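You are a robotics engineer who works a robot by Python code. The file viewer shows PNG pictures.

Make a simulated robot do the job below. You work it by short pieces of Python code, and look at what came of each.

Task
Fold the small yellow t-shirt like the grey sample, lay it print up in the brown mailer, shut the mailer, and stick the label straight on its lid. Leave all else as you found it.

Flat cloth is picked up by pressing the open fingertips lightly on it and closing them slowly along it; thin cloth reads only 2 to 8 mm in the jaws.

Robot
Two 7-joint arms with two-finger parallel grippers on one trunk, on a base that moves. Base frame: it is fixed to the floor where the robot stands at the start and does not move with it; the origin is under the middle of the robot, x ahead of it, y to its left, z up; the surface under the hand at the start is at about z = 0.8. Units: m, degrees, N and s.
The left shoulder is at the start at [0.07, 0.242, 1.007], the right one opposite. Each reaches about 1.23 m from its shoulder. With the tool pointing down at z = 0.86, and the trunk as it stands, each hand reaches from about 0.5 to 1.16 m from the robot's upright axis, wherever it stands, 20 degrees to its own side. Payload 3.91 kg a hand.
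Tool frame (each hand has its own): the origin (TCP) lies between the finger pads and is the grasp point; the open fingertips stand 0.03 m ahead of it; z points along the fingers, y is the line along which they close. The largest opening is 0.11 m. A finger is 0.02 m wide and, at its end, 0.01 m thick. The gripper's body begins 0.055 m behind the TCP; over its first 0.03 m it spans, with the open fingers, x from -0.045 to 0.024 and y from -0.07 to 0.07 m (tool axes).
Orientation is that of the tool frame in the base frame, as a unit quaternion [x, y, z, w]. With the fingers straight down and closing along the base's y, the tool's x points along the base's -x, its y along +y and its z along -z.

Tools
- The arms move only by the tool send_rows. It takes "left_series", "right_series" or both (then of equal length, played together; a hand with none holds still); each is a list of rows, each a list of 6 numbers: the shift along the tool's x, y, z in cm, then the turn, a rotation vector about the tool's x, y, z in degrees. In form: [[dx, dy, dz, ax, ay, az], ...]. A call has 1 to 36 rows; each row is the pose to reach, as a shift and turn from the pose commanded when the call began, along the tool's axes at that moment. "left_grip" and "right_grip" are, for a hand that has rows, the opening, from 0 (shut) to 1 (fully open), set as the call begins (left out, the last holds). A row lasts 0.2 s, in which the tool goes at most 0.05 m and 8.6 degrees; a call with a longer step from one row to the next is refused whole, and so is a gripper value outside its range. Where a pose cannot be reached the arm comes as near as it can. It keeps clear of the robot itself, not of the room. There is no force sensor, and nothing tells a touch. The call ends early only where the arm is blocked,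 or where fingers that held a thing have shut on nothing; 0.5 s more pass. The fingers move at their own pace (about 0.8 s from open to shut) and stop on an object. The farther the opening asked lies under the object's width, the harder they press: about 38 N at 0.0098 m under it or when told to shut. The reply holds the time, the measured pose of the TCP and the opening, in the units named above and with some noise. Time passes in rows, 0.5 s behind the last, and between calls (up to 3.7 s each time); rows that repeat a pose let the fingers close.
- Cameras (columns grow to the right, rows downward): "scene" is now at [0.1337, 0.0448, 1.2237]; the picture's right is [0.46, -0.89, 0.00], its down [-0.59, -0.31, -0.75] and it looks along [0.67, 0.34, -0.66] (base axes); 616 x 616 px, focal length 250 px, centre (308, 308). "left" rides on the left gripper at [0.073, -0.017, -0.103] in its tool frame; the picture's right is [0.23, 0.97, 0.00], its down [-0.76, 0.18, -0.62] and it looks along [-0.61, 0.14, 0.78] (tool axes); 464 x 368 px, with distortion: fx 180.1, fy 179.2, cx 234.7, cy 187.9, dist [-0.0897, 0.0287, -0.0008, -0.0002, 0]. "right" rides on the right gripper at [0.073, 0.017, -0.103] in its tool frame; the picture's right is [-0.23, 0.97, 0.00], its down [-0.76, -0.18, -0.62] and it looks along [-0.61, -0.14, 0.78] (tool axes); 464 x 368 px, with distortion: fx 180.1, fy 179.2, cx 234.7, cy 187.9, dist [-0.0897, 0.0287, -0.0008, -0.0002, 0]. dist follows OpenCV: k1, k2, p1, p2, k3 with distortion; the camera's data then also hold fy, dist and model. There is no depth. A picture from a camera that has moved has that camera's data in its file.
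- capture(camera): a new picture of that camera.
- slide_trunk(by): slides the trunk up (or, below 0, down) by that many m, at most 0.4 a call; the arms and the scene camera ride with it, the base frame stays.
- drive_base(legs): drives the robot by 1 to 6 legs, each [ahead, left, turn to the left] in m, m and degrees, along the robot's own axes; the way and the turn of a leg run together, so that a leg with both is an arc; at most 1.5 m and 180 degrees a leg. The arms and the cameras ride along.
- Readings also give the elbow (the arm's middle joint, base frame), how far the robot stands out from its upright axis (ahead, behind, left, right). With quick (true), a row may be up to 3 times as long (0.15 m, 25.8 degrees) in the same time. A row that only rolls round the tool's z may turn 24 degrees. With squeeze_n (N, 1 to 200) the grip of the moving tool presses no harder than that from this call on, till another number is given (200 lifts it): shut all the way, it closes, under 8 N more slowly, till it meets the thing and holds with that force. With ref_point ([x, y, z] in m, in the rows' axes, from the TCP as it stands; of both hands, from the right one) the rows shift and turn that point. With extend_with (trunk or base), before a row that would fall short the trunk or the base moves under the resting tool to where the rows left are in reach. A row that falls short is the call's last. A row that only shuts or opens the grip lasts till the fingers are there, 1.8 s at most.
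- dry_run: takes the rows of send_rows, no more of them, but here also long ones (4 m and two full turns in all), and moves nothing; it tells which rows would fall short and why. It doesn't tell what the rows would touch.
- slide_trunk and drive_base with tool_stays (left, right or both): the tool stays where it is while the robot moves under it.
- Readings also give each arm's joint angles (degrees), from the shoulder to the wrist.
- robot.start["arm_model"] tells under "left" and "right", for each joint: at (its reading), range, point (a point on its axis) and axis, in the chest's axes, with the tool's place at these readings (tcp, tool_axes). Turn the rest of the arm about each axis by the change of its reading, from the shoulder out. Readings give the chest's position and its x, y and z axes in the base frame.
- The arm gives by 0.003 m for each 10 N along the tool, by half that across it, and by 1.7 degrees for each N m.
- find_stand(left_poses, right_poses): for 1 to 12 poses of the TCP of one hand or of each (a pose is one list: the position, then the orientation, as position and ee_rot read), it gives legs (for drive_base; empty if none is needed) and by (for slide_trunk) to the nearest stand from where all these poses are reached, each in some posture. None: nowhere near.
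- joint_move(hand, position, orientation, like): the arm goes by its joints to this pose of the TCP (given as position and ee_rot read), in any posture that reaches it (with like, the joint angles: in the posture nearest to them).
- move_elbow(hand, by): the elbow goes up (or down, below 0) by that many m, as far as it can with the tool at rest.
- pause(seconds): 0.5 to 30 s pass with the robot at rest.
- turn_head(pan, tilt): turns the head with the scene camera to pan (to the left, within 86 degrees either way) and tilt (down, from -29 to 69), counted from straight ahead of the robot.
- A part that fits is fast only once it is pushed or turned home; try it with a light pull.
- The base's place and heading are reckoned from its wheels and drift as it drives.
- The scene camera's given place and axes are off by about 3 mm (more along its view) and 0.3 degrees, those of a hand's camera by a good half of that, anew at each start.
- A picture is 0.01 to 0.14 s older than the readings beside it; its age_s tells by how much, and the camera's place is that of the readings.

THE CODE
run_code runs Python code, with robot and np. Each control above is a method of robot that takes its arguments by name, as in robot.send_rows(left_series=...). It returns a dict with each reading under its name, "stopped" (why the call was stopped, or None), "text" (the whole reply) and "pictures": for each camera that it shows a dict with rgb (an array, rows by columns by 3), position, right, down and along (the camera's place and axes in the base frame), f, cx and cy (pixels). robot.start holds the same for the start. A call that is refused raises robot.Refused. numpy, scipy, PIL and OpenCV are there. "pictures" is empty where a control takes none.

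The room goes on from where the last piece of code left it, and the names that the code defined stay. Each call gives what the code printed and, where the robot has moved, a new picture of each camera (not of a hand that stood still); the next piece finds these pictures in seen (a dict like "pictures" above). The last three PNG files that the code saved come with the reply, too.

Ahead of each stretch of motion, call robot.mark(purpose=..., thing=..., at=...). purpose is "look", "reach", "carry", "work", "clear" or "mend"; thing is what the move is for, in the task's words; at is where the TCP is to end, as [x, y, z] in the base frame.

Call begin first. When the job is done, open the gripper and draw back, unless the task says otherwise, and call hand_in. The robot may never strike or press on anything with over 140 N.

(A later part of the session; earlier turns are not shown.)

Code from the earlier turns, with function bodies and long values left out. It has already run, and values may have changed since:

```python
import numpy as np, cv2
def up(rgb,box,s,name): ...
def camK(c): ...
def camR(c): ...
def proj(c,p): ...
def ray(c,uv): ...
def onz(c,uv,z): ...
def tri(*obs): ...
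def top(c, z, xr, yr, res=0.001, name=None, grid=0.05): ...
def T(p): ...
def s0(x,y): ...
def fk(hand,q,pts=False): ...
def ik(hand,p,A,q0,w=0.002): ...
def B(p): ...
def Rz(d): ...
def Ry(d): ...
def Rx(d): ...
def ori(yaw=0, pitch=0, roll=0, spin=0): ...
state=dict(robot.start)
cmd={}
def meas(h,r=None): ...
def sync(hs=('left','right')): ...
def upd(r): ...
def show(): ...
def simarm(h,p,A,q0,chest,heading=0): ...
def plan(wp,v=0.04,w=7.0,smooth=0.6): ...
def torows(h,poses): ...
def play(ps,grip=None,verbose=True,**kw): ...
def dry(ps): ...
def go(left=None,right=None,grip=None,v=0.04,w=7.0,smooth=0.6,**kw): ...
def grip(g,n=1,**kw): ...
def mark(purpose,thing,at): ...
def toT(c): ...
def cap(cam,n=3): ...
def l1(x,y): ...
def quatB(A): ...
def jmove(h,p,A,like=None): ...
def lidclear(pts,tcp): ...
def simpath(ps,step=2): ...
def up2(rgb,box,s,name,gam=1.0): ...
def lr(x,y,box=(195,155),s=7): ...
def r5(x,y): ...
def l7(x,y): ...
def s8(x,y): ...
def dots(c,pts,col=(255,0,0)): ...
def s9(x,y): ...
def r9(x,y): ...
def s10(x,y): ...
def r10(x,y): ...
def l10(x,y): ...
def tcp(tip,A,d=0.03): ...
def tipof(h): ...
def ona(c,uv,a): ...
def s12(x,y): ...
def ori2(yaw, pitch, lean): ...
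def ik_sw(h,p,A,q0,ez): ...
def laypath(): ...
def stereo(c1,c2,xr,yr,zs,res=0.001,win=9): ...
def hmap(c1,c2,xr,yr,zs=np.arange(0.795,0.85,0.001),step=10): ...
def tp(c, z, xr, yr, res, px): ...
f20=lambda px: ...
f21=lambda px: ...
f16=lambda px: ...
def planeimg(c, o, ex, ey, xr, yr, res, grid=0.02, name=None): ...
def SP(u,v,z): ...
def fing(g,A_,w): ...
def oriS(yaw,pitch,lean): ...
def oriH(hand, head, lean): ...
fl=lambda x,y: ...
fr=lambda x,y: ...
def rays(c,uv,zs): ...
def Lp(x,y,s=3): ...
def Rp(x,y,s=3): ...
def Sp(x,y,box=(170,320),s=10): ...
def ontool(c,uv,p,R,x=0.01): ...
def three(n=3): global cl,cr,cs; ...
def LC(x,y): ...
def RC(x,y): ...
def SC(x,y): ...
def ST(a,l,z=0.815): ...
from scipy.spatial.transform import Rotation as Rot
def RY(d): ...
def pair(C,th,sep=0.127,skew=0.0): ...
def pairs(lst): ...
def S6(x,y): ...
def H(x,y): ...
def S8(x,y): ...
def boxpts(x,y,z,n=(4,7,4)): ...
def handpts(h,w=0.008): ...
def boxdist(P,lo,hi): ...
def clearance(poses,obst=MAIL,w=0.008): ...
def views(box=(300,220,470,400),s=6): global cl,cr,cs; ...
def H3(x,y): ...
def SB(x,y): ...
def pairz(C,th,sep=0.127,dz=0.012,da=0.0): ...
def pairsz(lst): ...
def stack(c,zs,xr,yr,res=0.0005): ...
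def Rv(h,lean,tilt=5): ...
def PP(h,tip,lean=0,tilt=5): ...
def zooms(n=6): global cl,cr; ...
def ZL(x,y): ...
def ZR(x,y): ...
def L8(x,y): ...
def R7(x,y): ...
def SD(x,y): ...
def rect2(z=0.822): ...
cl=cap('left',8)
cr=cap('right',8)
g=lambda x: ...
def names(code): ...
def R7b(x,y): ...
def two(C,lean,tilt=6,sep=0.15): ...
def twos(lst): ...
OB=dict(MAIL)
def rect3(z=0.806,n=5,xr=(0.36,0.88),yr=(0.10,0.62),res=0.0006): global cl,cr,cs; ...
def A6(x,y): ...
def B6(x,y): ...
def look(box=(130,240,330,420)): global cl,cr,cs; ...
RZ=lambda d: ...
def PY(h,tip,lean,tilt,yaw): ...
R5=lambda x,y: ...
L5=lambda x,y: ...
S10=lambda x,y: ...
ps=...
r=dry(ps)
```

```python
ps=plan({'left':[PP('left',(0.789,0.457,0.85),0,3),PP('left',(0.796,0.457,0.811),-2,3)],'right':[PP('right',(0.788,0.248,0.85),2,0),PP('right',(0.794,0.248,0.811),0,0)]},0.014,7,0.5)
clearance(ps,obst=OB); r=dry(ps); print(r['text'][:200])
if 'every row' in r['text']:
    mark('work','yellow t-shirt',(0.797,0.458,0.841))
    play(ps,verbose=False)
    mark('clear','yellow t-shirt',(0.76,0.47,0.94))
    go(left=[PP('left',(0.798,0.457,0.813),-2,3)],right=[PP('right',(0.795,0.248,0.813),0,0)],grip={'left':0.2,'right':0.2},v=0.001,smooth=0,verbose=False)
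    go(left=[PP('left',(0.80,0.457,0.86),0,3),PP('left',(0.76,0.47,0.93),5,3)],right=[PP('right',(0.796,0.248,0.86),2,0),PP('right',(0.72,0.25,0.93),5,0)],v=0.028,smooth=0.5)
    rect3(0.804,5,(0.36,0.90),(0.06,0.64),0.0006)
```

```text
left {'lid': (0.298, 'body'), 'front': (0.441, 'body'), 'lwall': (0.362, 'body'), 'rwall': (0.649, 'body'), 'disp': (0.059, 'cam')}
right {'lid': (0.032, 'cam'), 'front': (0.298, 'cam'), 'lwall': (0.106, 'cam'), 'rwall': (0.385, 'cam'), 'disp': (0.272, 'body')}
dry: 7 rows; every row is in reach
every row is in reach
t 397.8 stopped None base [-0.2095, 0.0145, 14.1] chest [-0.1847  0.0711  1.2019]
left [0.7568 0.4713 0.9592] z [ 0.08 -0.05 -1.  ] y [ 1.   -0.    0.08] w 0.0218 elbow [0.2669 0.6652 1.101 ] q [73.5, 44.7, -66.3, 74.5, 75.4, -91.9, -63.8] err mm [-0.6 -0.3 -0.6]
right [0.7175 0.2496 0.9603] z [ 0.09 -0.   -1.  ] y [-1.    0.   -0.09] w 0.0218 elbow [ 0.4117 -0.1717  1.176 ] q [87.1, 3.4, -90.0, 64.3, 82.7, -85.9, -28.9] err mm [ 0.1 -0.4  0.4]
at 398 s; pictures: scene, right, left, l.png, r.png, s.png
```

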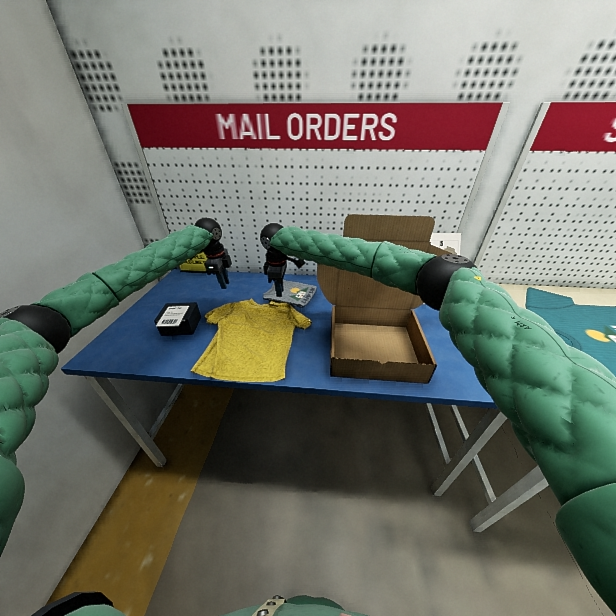

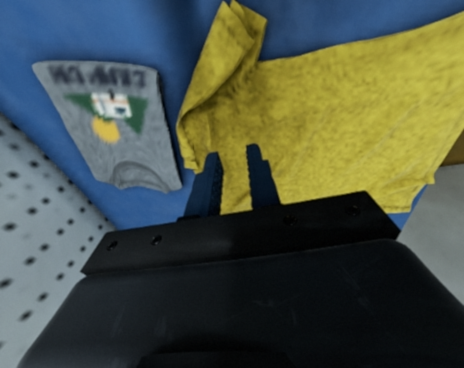

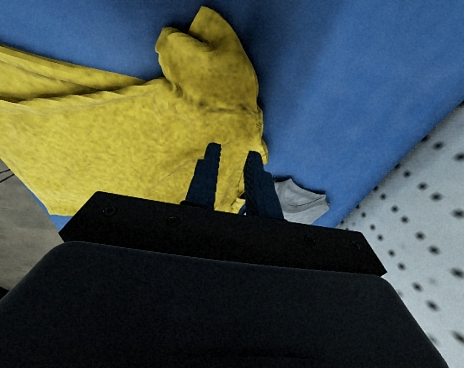

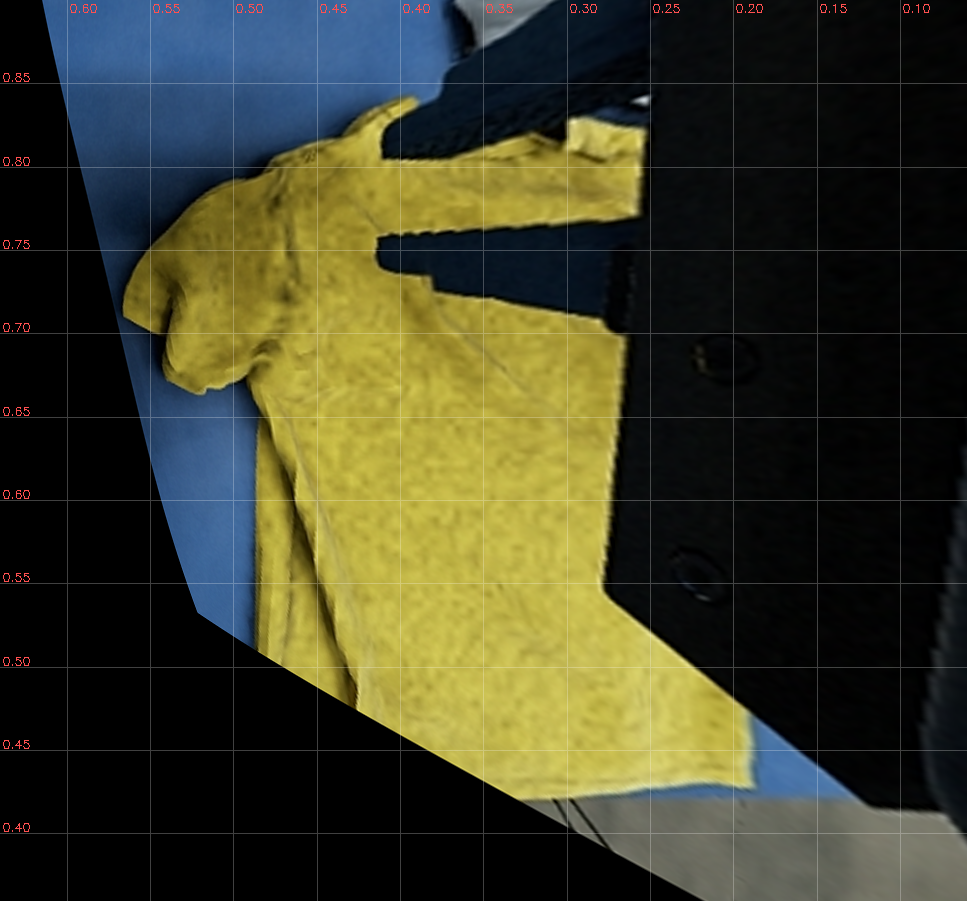

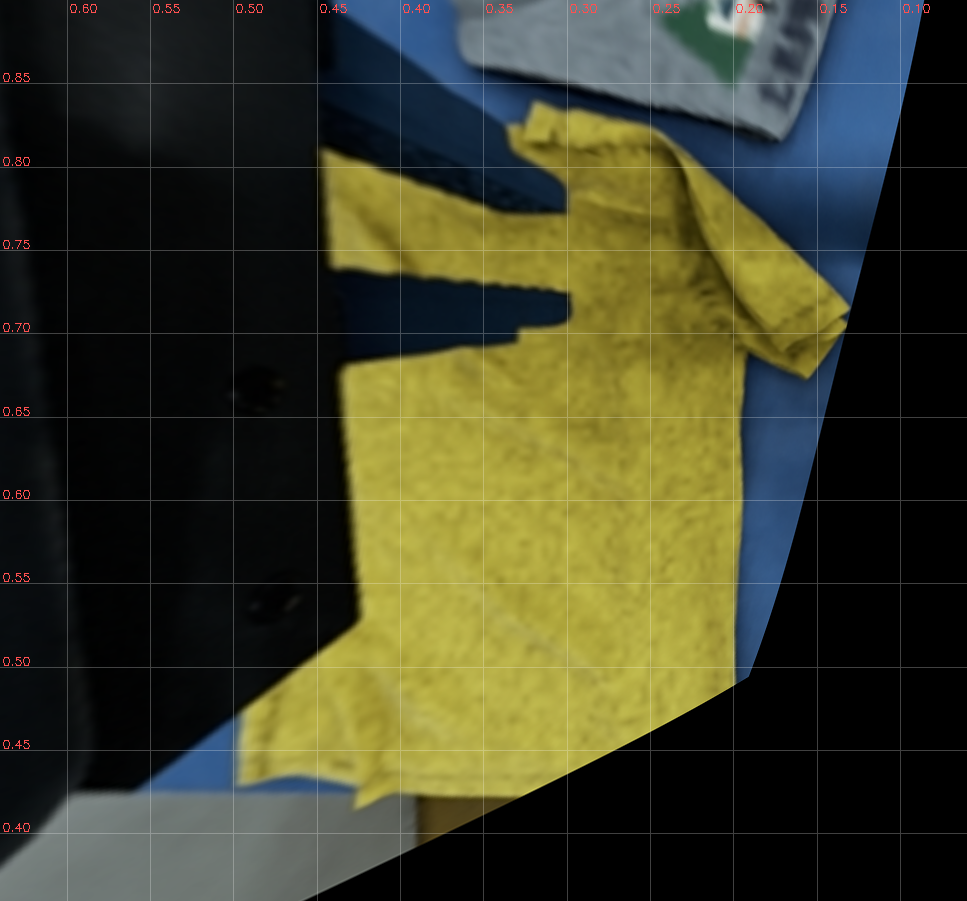

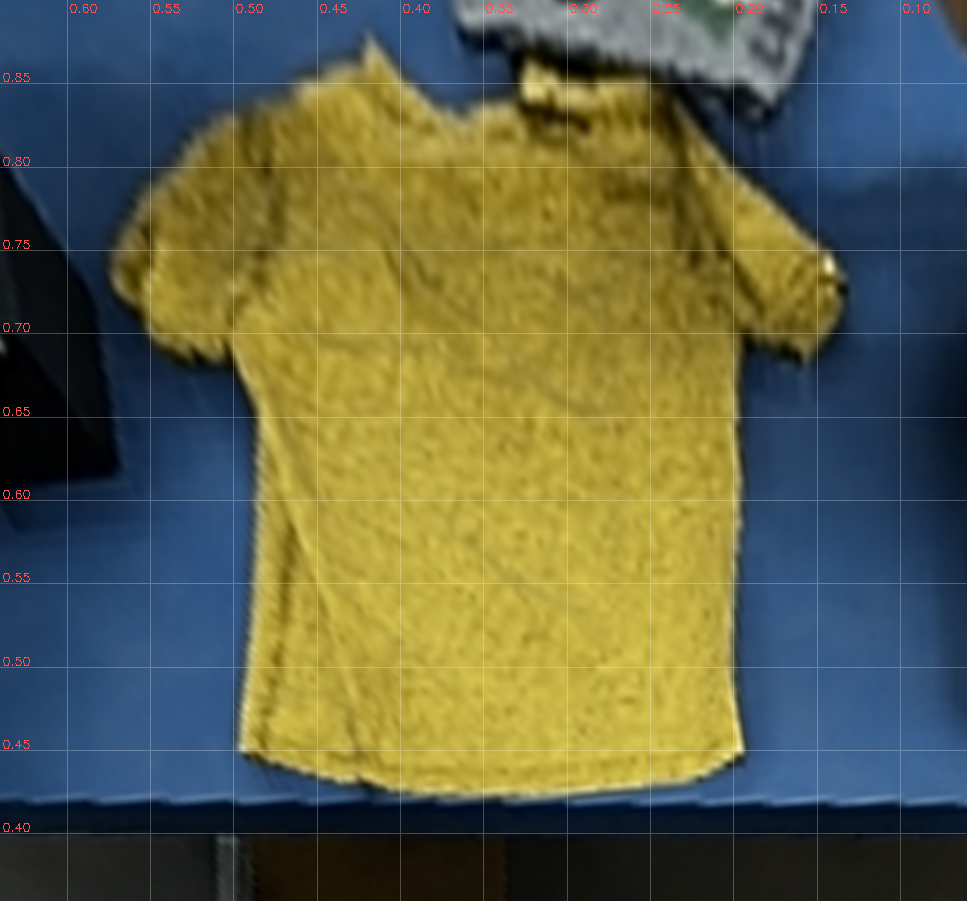

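```python
RX=lambda d:Rot.from_euler('x',d,degrees=True).as_matrix()
def PW(h,tip,yaw=0,lean=0,tau=0):
    A=RX(tau)@RY(-lean)@RZ(yaw)@Rv(h,0,0); return (tcp(np.array(tip,float),A),A)
def segd(P,Q):
    def dens(P): return np.concatenate([np.linspace(P[i],P[i+1],12) for i in range(len(P)-1)])
    a=dens(P); b=dens(Q); return np.linalg.norm(a[:,None]-b[None],axis=2).min()
def armgap(ps,step=2):
    ch=T(state['chest position']); hd=state['robot x, y, heading'][2]-14
    q={h:state[h+'_joint angles'] for h in ('left','right')}; out=[]; n=len(next(iter(ps.values())))
    for i in list(range(0,n,step))+[n-1]:
        P={}
        for h in q:
            p,A=ps[h][i] if h in ps else cmd[h]
            q[h],e,pts=simarm(h,p,A,q[h],ch,hd); cam=p+A@np.array([0.073,0,-0.103])
            P[h]=np.vstack([pts[3:],p,cam])
        out.append(round(float(segd(P['left'],P['right'])),3))
    print('gap',out); print({h:np.round(q[h]) for h in q})
hl=PW('left',(0.715,0.548,0.895),120,0,0); hr=PW('right',(0.458,0.482,0.85),-90,10,2)
ps=plan({'left':[PW('left',(0.74,0.51,0.925),60,3,0),hl],'right':[PW('right',(0.56,0.34,0.91),-45,10,2),hr]},0.04,8,0.6)
print(len(ps['left'])); clearance(ps,obst=OB); armgap(ps); r=dry(ps); print(r['text'][:200])
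ps2=plan({'left':[hl,PW('left',(0.725,0.43,0.93),90,0,0),PW('left',(0.73,0.30,0.82),60,0,0)],'right':[hr,PW('right',(0.458,0.43,0.86),-90,15,15),PW('right',(0.458,0.38,0.815),-90,15,30)]},0.04,8,0.6)
armgap(ps2)
```

```text
17
left {'lid': (0.3, 'body'), 'front': (0.447, 'body'), 'lwall': (0.383, 'body'), 'rwall': (0.661, 'body'), 'disp': (0.015, 'fingers')}
right {'lid': (0.038, 'cam'), 'front': (0.229, 'cam'), 'lwall': (0.186, 'cam'), 'rwall': (0.419, 'cam'), 'disp': (0.102, 'body')}
gap [0.224, 0.222, 0.227, 0.239, 0.239, 0.217, 0.204, 0.185, 0.174, 0.174]
{'left': array([ 65.,  48., -59.,  74.,  71., -97.,  51.]), 'right': array([ 75., -12., -90.,  78.,  65., -89.,  90.])}
dry: 17 rows; every row is in reach
every row is in reach
gap [0.223, 0.212, 0.206, 0.206, 0.202, 0.187, 0.187, 0.18, 0.184, 0.204, 0.212, 0.207, 0.203, 0.203]
{'left': array([ 66.,  33., -68.,  76.,  69., -93.,   8.]), 'right': array([ 66.,   9., -87., 101.,  50., -65.,  98.])}
at 398 s; pictures: scene
```

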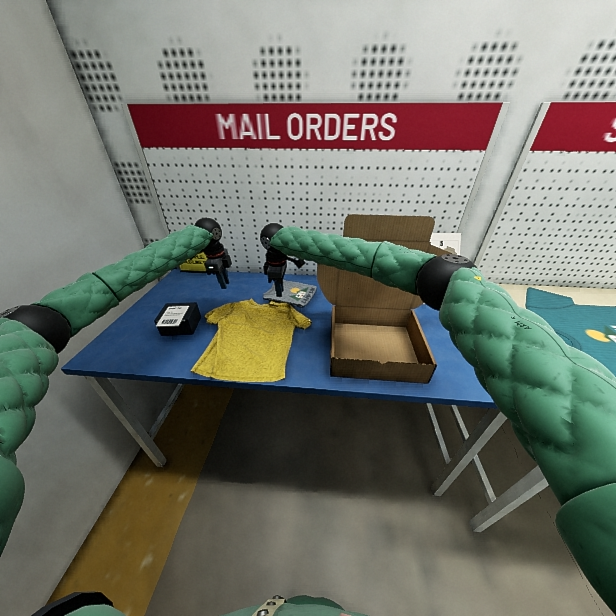

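```python
mark('reach','yellow t-shirt',(0.715,0.548,0.925))
play(ps,grip={'left':0.31,'right':0.31}); zooms()
```

```text
t 401.6 stopped None base [-0.2095, 0.0145, 14.0] chest [-0.1863  0.0734  1.2021]
left [0.7151 0.5478 0.9244] z [-0. -0. -1.] y [-0.5   0.87 -0.  ] w 0.0337 elbow [0.23   0.6909 1.065 ] q [66.1, 48.3, -58.4, 75.6, 71.0, -98.1, 51.6] err mm [ 0.1 -0.2 -0.6]
right [0.4523 0.4805 0.8804] z [ 0.17  0.03 -0.98] y [0.   1.   0.04] w 0.0337 elbow [ 0.3806 -0.032   1.087 ] q [77.2, -11.5, -90.5, 79.4, 66.6, -87.6, 91.6] err mm [-0.5 -0.5  0.9]
at 402 s; pictures: scene, right, left, l.png, r.png
```

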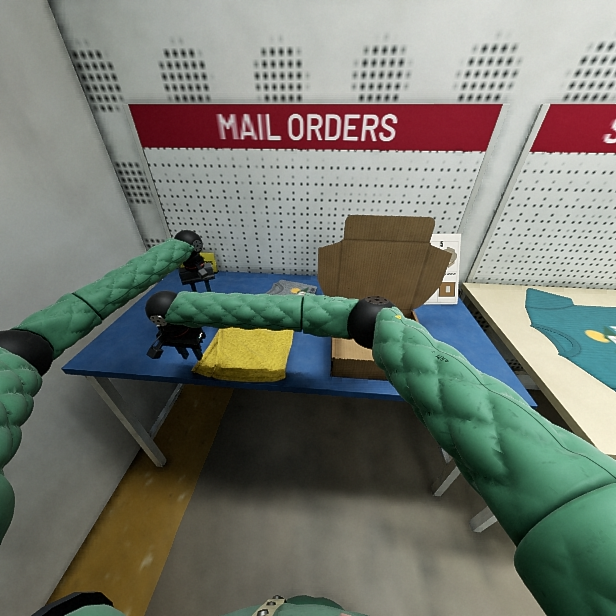

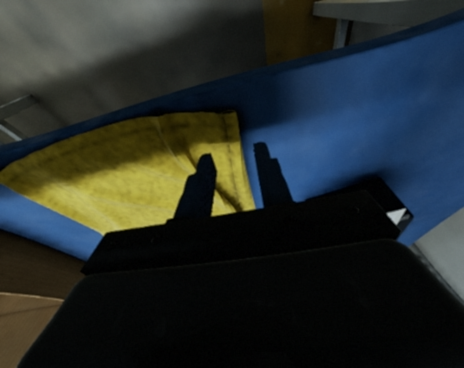

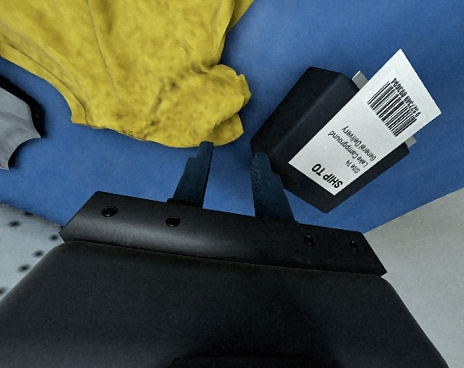

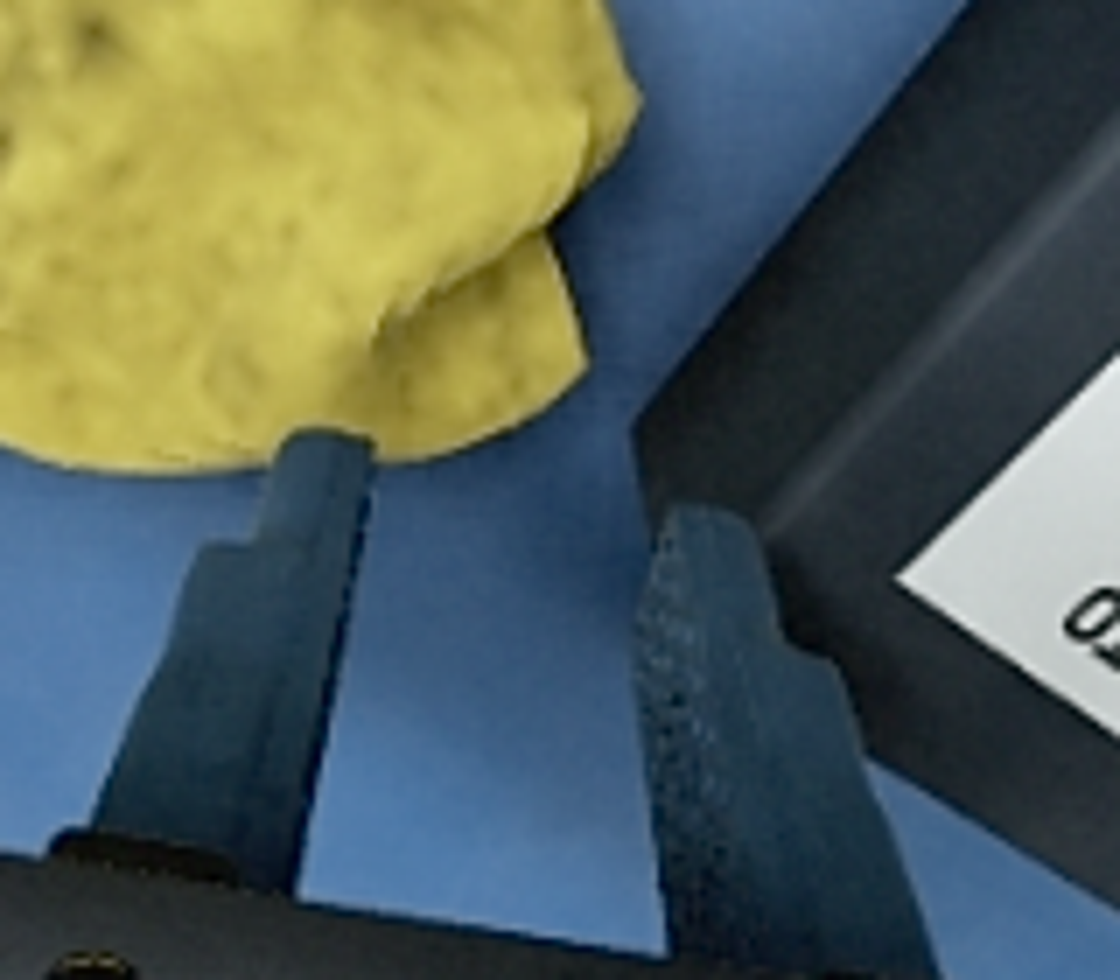

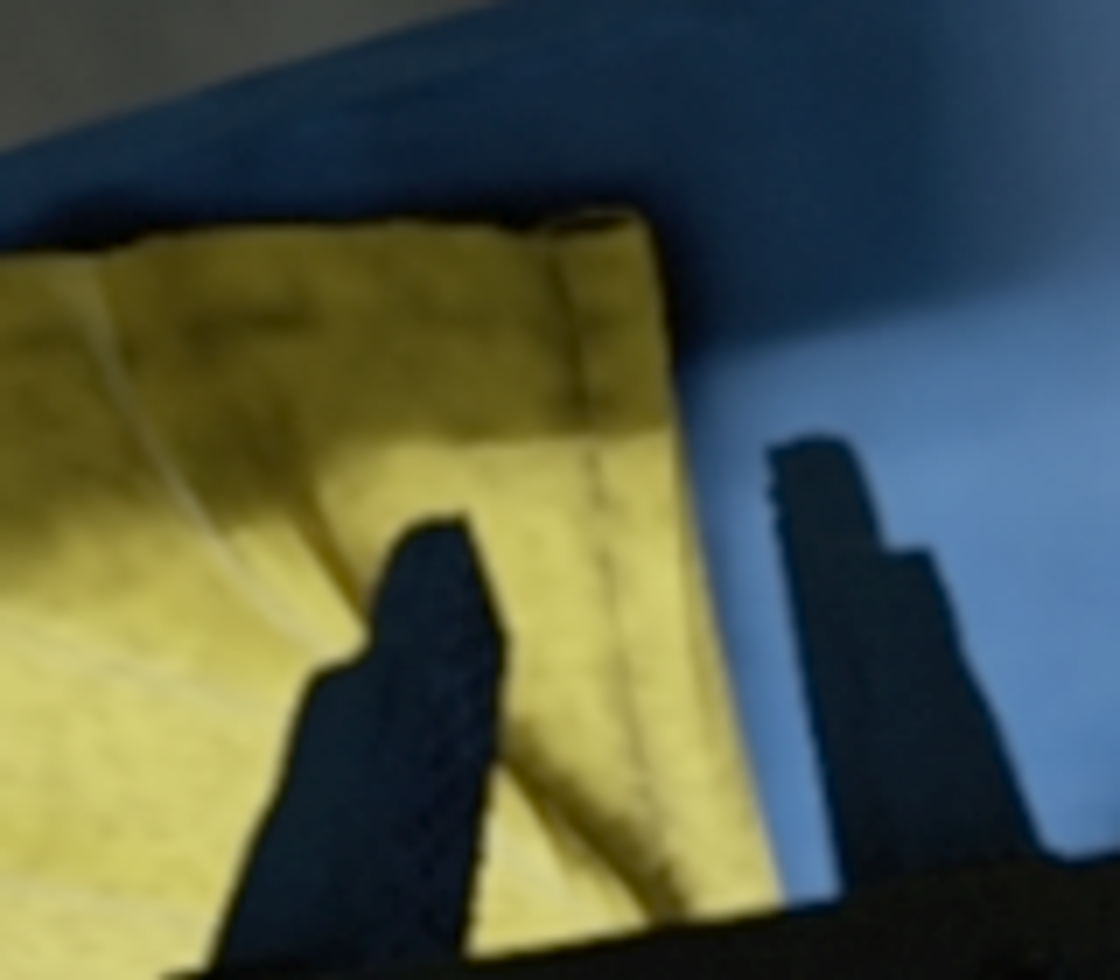

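```python
cl=cap('left',6); cl_label=cl; cr=cap('right',4)
top(cl,0.81,(0.62,0.86),(0.42,0.66),0.0003,'l.png',0.02)
top(cr,0.805,(0.39,0.55),(0.38,0.55),0.0002,'r.png',0.02)
print([np.round(onz(cr,ZR(*p),0.805),4) for p in [(645,215),(670,400),(720,650),(550,235),(590,470)]])
for z in (0.806,0.818): print([np.round(onz(cl,ZL(*p),z),4) for p in [(588,365),(545,235),(640,100),(380,335),(400,460)]])
```

```text
[array([0.4378, 0.4899, 0.805 ]), array([0.4668, 0.487 , 0.805 ]), array([0.5201, 0.4848, 0.805 ]), array([0.4371, 0.4768, 0.805 ]), array([0.4757, 0.4722, 0.805 ])]
[array([0.7145, 0.5627, 0.806 ]), array([0.703, 0.541, 0.806]), array([0.6768, 0.5372, 0.806 ]), array([0.7359, 0.5315, 0.806 ]), array([0.7523, 0.5498, 0.806 ])]
[array([0.7116, 0.5591, 0.818 ]), array([0.7007, 0.5386, 0.818 ]), array([0.6759, 0.535 , 0.818 ]), array([0.7319, 0.5296, 0.818 ]), array([0.7473, 0.5469, 0.818 ])]
at 402 s; pictures: l.png, r.png
```

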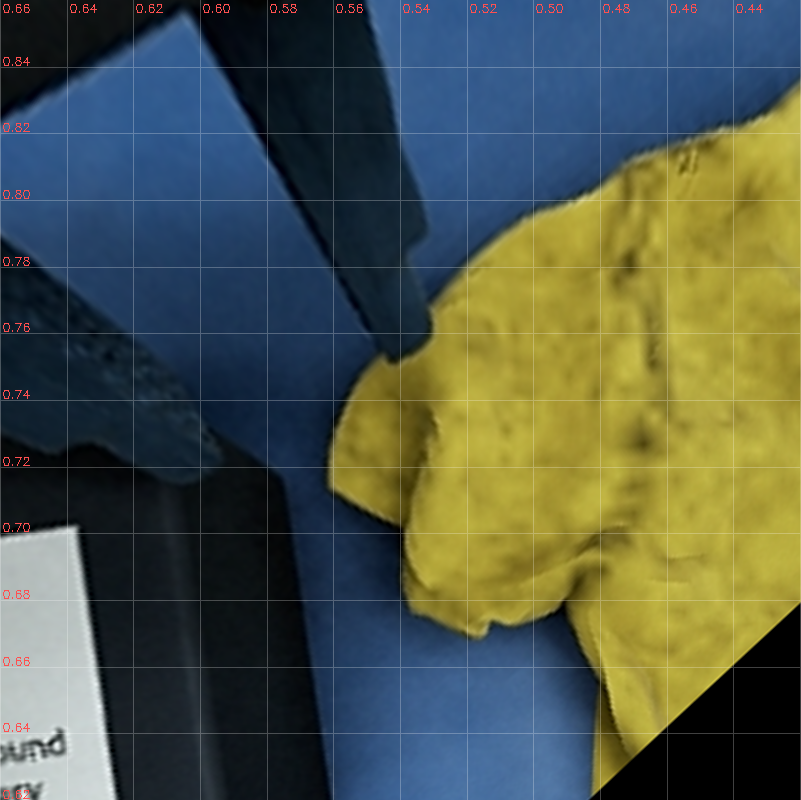

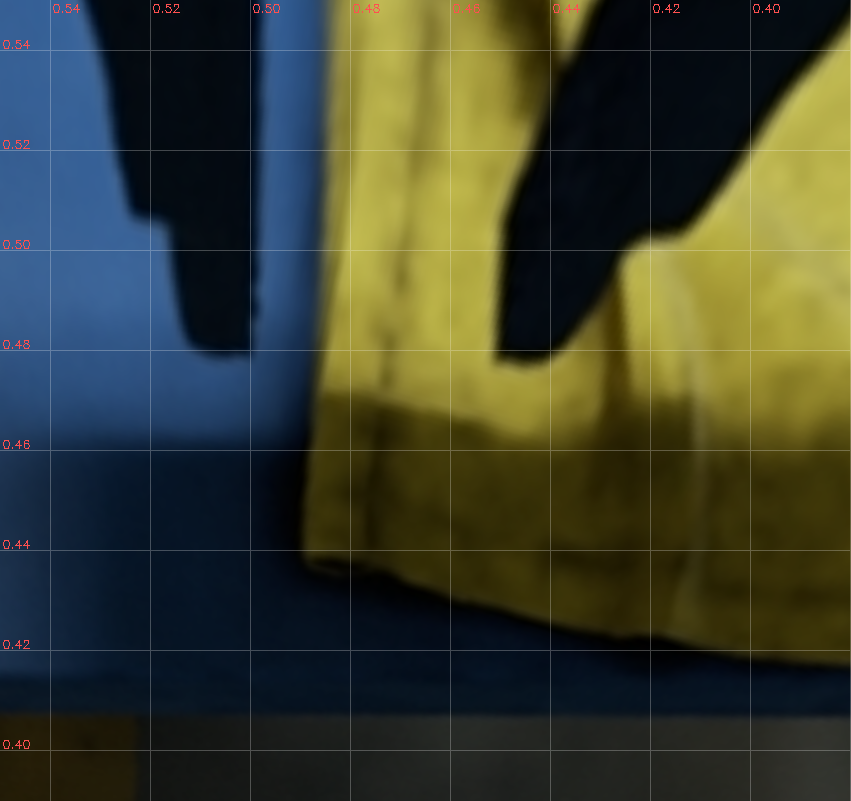

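```python
OB2={'disp':((0.60,0.566,0.8),(0.717,0.70,0.877)),'label':((0.565,0.576,0.87),(0.70,0.67,0.88))}
ps=plan({'left':[PW('left',(0.734,0.547,0.86),80,0,0),PW('left',(0.734,0.5485,0.8016),75,0,0)],'right':[PW('right',(0.454,0.478,0.83),-90,6,2),PW('right',(0.453,0.477,0.8022),-90,4,1)]},0.012,8,0.4)
clearance(ps,obst=OB2,w=0.03); armgap(ps); print(len(ps['left']))
```

```text
left {'disp': (0.0, 'fingers'), 'label': (0.011, 'fingers')}
right {'disp': (0.111, 'body'), 'label': (0.08, 'body')}
gap [0.174, 0.174, 0.173, 0.171, 0.168, 0.165, 0.164]
{'left': array([ 63.,  45., -64.,  67.,  71., -89.,   3.]), 'right': array([ 73., -12., -92.,  74.,  70., -87.,  87.])}
12
at 402 s; pictures: none, as the robot has not moved
```

```python
ps=plan({'left':[PW('left',(0.735,0.547,0.886),85,0,0),PW('left',(0.735,0.5485,0.86),76,0,0),PW('left',(0.735,0.5485,0.8016),75,0,0)],'right':[PW('right',(0.455,0.479,0.84),-90,8,2),PW('right',(0.454,0.478,0.83),-90,6,2),PW('right',(0.453,0.477,0.8022),-90,4,1)]},0.013,8,0.4)
clearance(ps,obst=OB2,w=0.028)
mark('reach','yellow t-shirt',(0.735,0.5485,0.832))
play(ps,grip={'left':0.26}); zooms()
```

```text
left {'disp': (0.01, 'body'), 'label': (0.016, 'fingers')}
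right {'disp': (0.111, 'body'), 'label': (0.08, 'body')}
t 404.7 stopped None base [-0.2095, 0.0146, 14.1] chest [-0.1866  0.073   1.2018]
left [0.7348 0.5483 0.8319] z [ 0. -0. -1.] y [0.26 0.97 0.  ] w 0.0287 elbow [0.2399 0.6729 1.044 ] q [64.4, 45.8, -63.8, 68.9, 70.6, -89.6, 4.2] err mm [-0.2 -0.2  0.3]
right [0.4509 0.4754 0.833 ] z [ 0.07  0.02 -1.  ] y [0.   1.   0.02] w 0.0337 elbow [ 0.3716 -0.0308  1.053 ] q [73.4, -11.7, -90.5, 75.9, 68.9, -87.2, 88.2] err mm [ 0.  -1.   0.9]
at 405 s; pictures: scene, right, left, l.png, r.png
```

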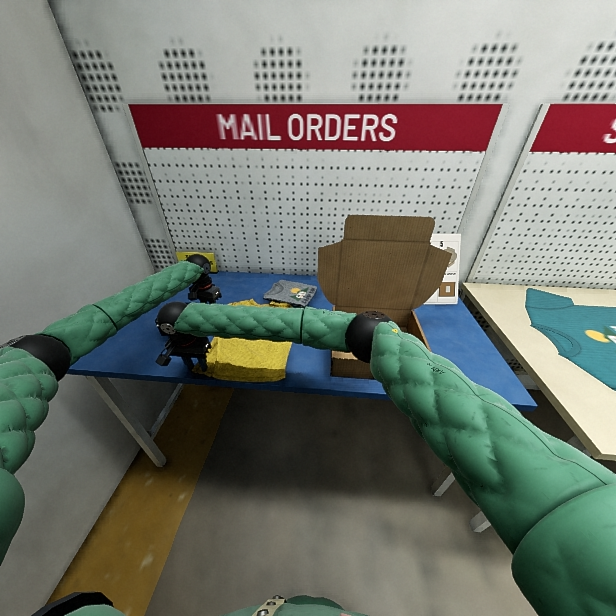

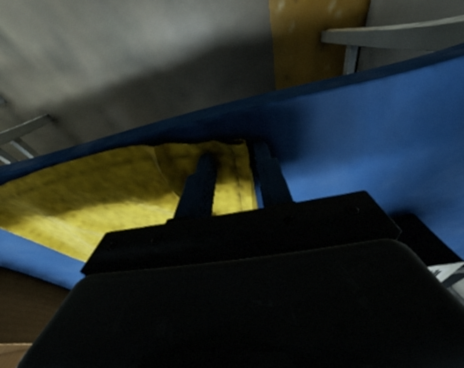

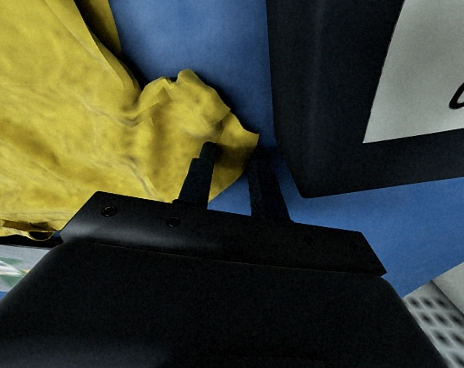

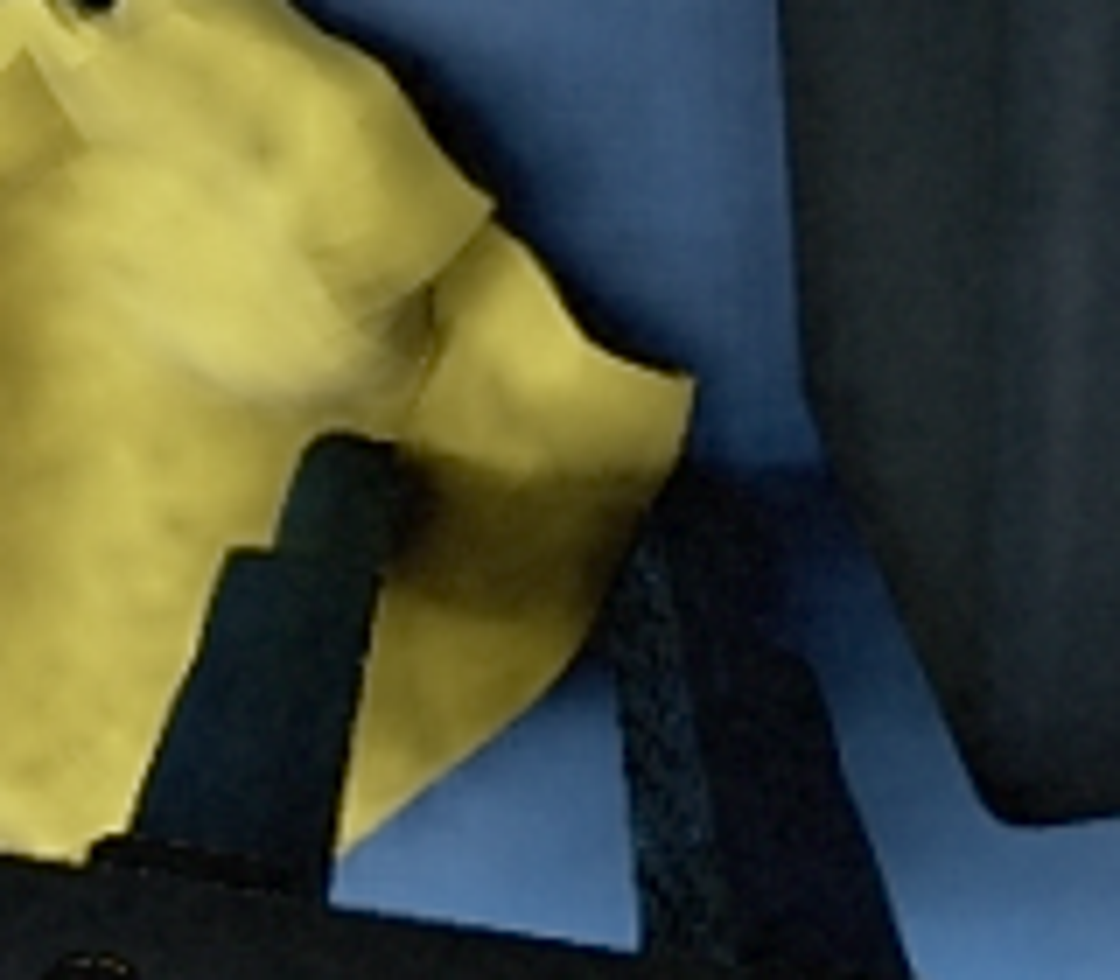

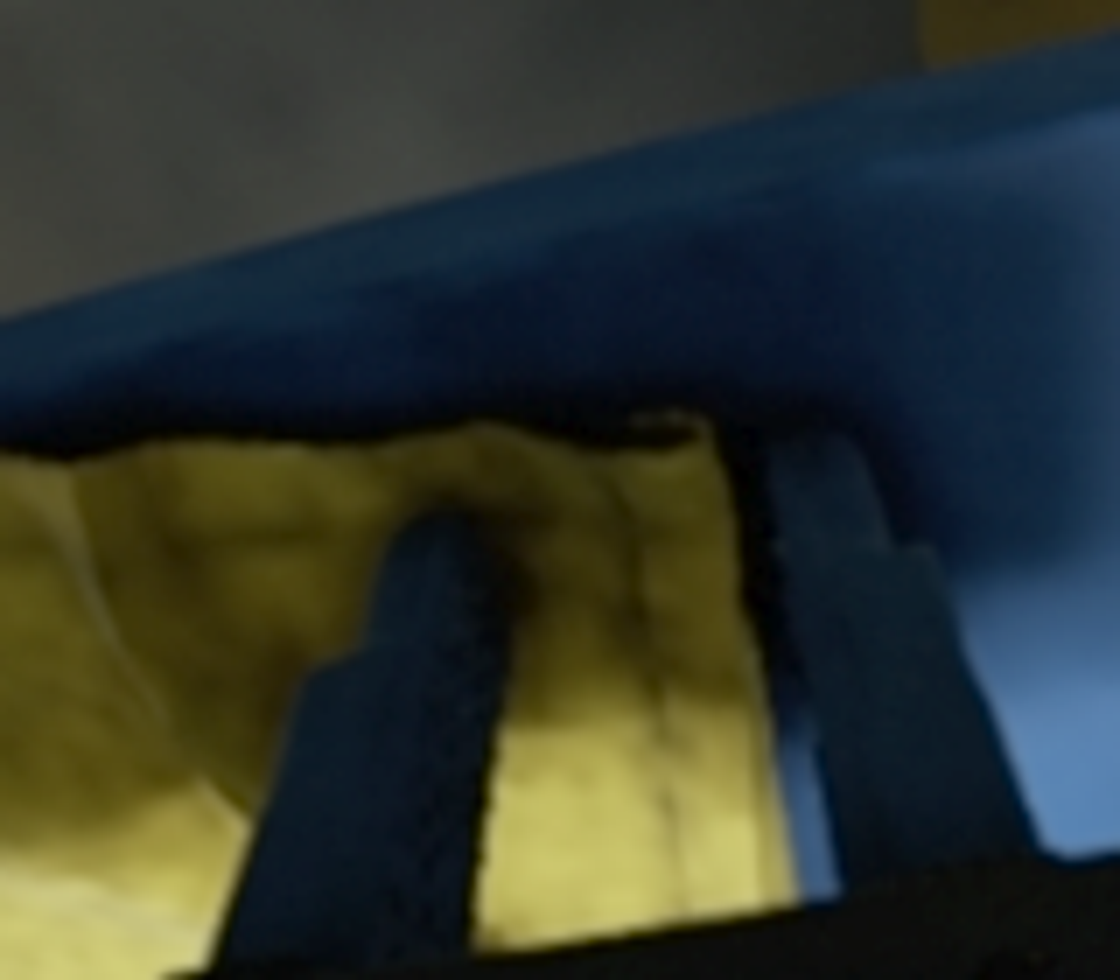

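```python
mark('work','yellow t-shirt',(0.451,0.492,0.834))
go(right=[PW('right',(0.453,0.479,0.8030),-90,4,1),PW('right',(0.453,0.493,0.8030),-90,4,1)],v=0.004,smooth=0)
cr=cap('right',4); up2(cr['rgb'],(120,80,320,220),6,'r.png',0.55); top(cr,0.805,(0.39,0.55),(0.36,0.55),0.0002,'t.png',0.02); None
```

```text
t 406.7 stopped None base [-0.2095, 0.0146, 14.1] chest [-0.1865  0.0732  1.2018]
left [0.7351 0.5483 0.8317] z [ 0. -0. -1.] y [ 0.26  0.97 -0.  ] w 0.0287 elbow [0.2409 0.6727 1.044 ] q [64.4, 45.8, -63.8, 68.9, 70.6, -89.6, 4.2] err mm [ 0.1 -0.2  0.1]
right [0.4513 0.4921 0.8333] z [ 0.07  0.02 -1.  ] y [0.   1.   0.02] w 0.0337 elbow [ 0.3667 -0.0131  1.057 ] q [73.7, -13.5, -90.9, 73.4, 69.3, -86.7, 87.7] err mm [ 0.4 -0.3  0.4]
at 407 s; pictures: scene, right, r.png, t.png
```

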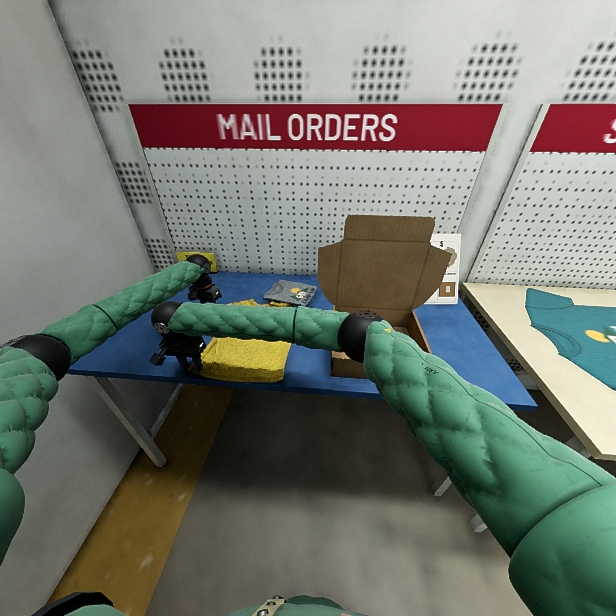

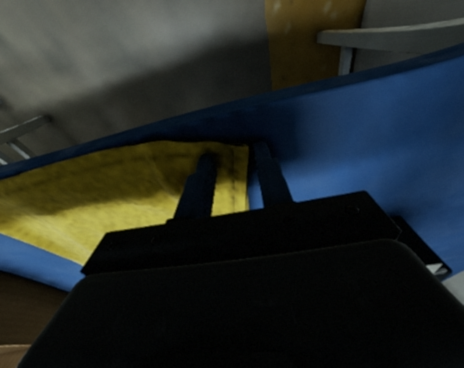

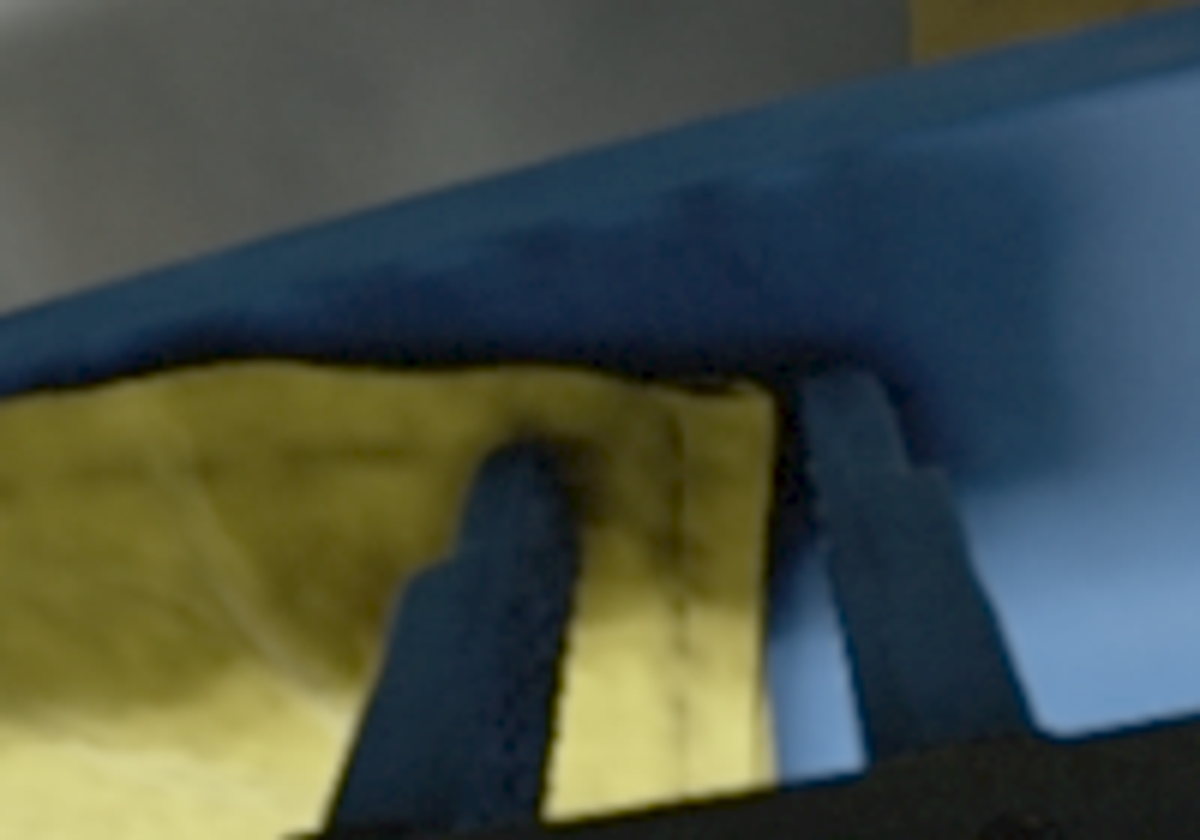

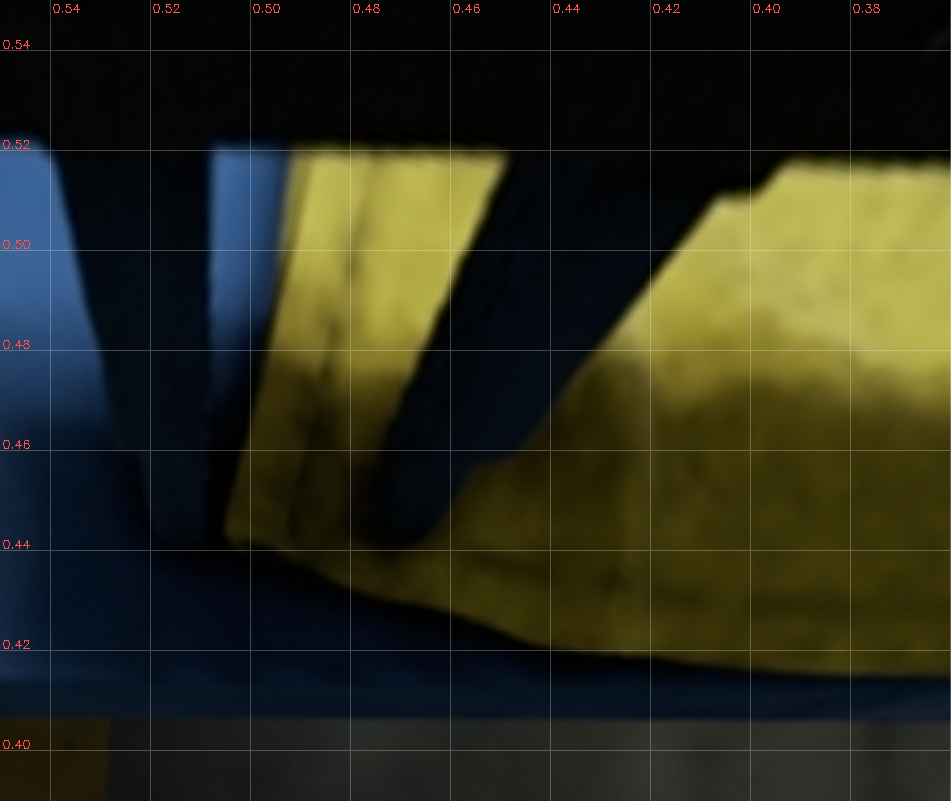

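```python
mark('reach','yellow t-shirt',(0.451,0.483,0.833))
d=np.array([np.cos(np.radians(75)),np.sin(np.radians(75)),0])
go(right=[PW('right',(0.453,0.493,0.8021),-90,4,1)],v=0.004,smooth=0,verbose=False)
go(left=[PW('left',np.array((0.735,0.5485,0.8016))-0.008*d,75,0,0)],right=[PW('right',(0.453,0.482,0.8021),-90,4,1)],grip={'left':0,'right':0},v=0.002,smooth=0)
zooms(); cs=cap('scene',5); top(cs,0.804,(0.38,0.60),(0.15,0.55),0.0005,'s.png',0.02); None
```

```text
t 408.7 stopped None base [-0.2095, 0.0146, 14.0] chest [-0.1867  0.0731  1.2018]
left [0.7326 0.5406 0.8318] z [-0. -0. -1.] y [ 0.26  0.97 -0.  ] w 0.003 elbow [0.2407 0.6717 1.043 ] q [64.3, 45.6, -63.8, 69.6, 70.6, -90.0, 4.9] err mm [-0.4 -0.1  0.2]
right [0.4514 0.481  0.8326] z [ 0.07  0.02 -1.  ] y [-0.    1.    0.02] w 0.0023 elbow [ 0.3699 -0.0252  1.055 ] q [73.5, -12.3, -90.7, 74.9, 69.2, -86.8, 87.7] err mm [ 0.5 -0.5  0.6]
at 409 s; pictures: scene, right, left, l.png, r.png, s.png
```

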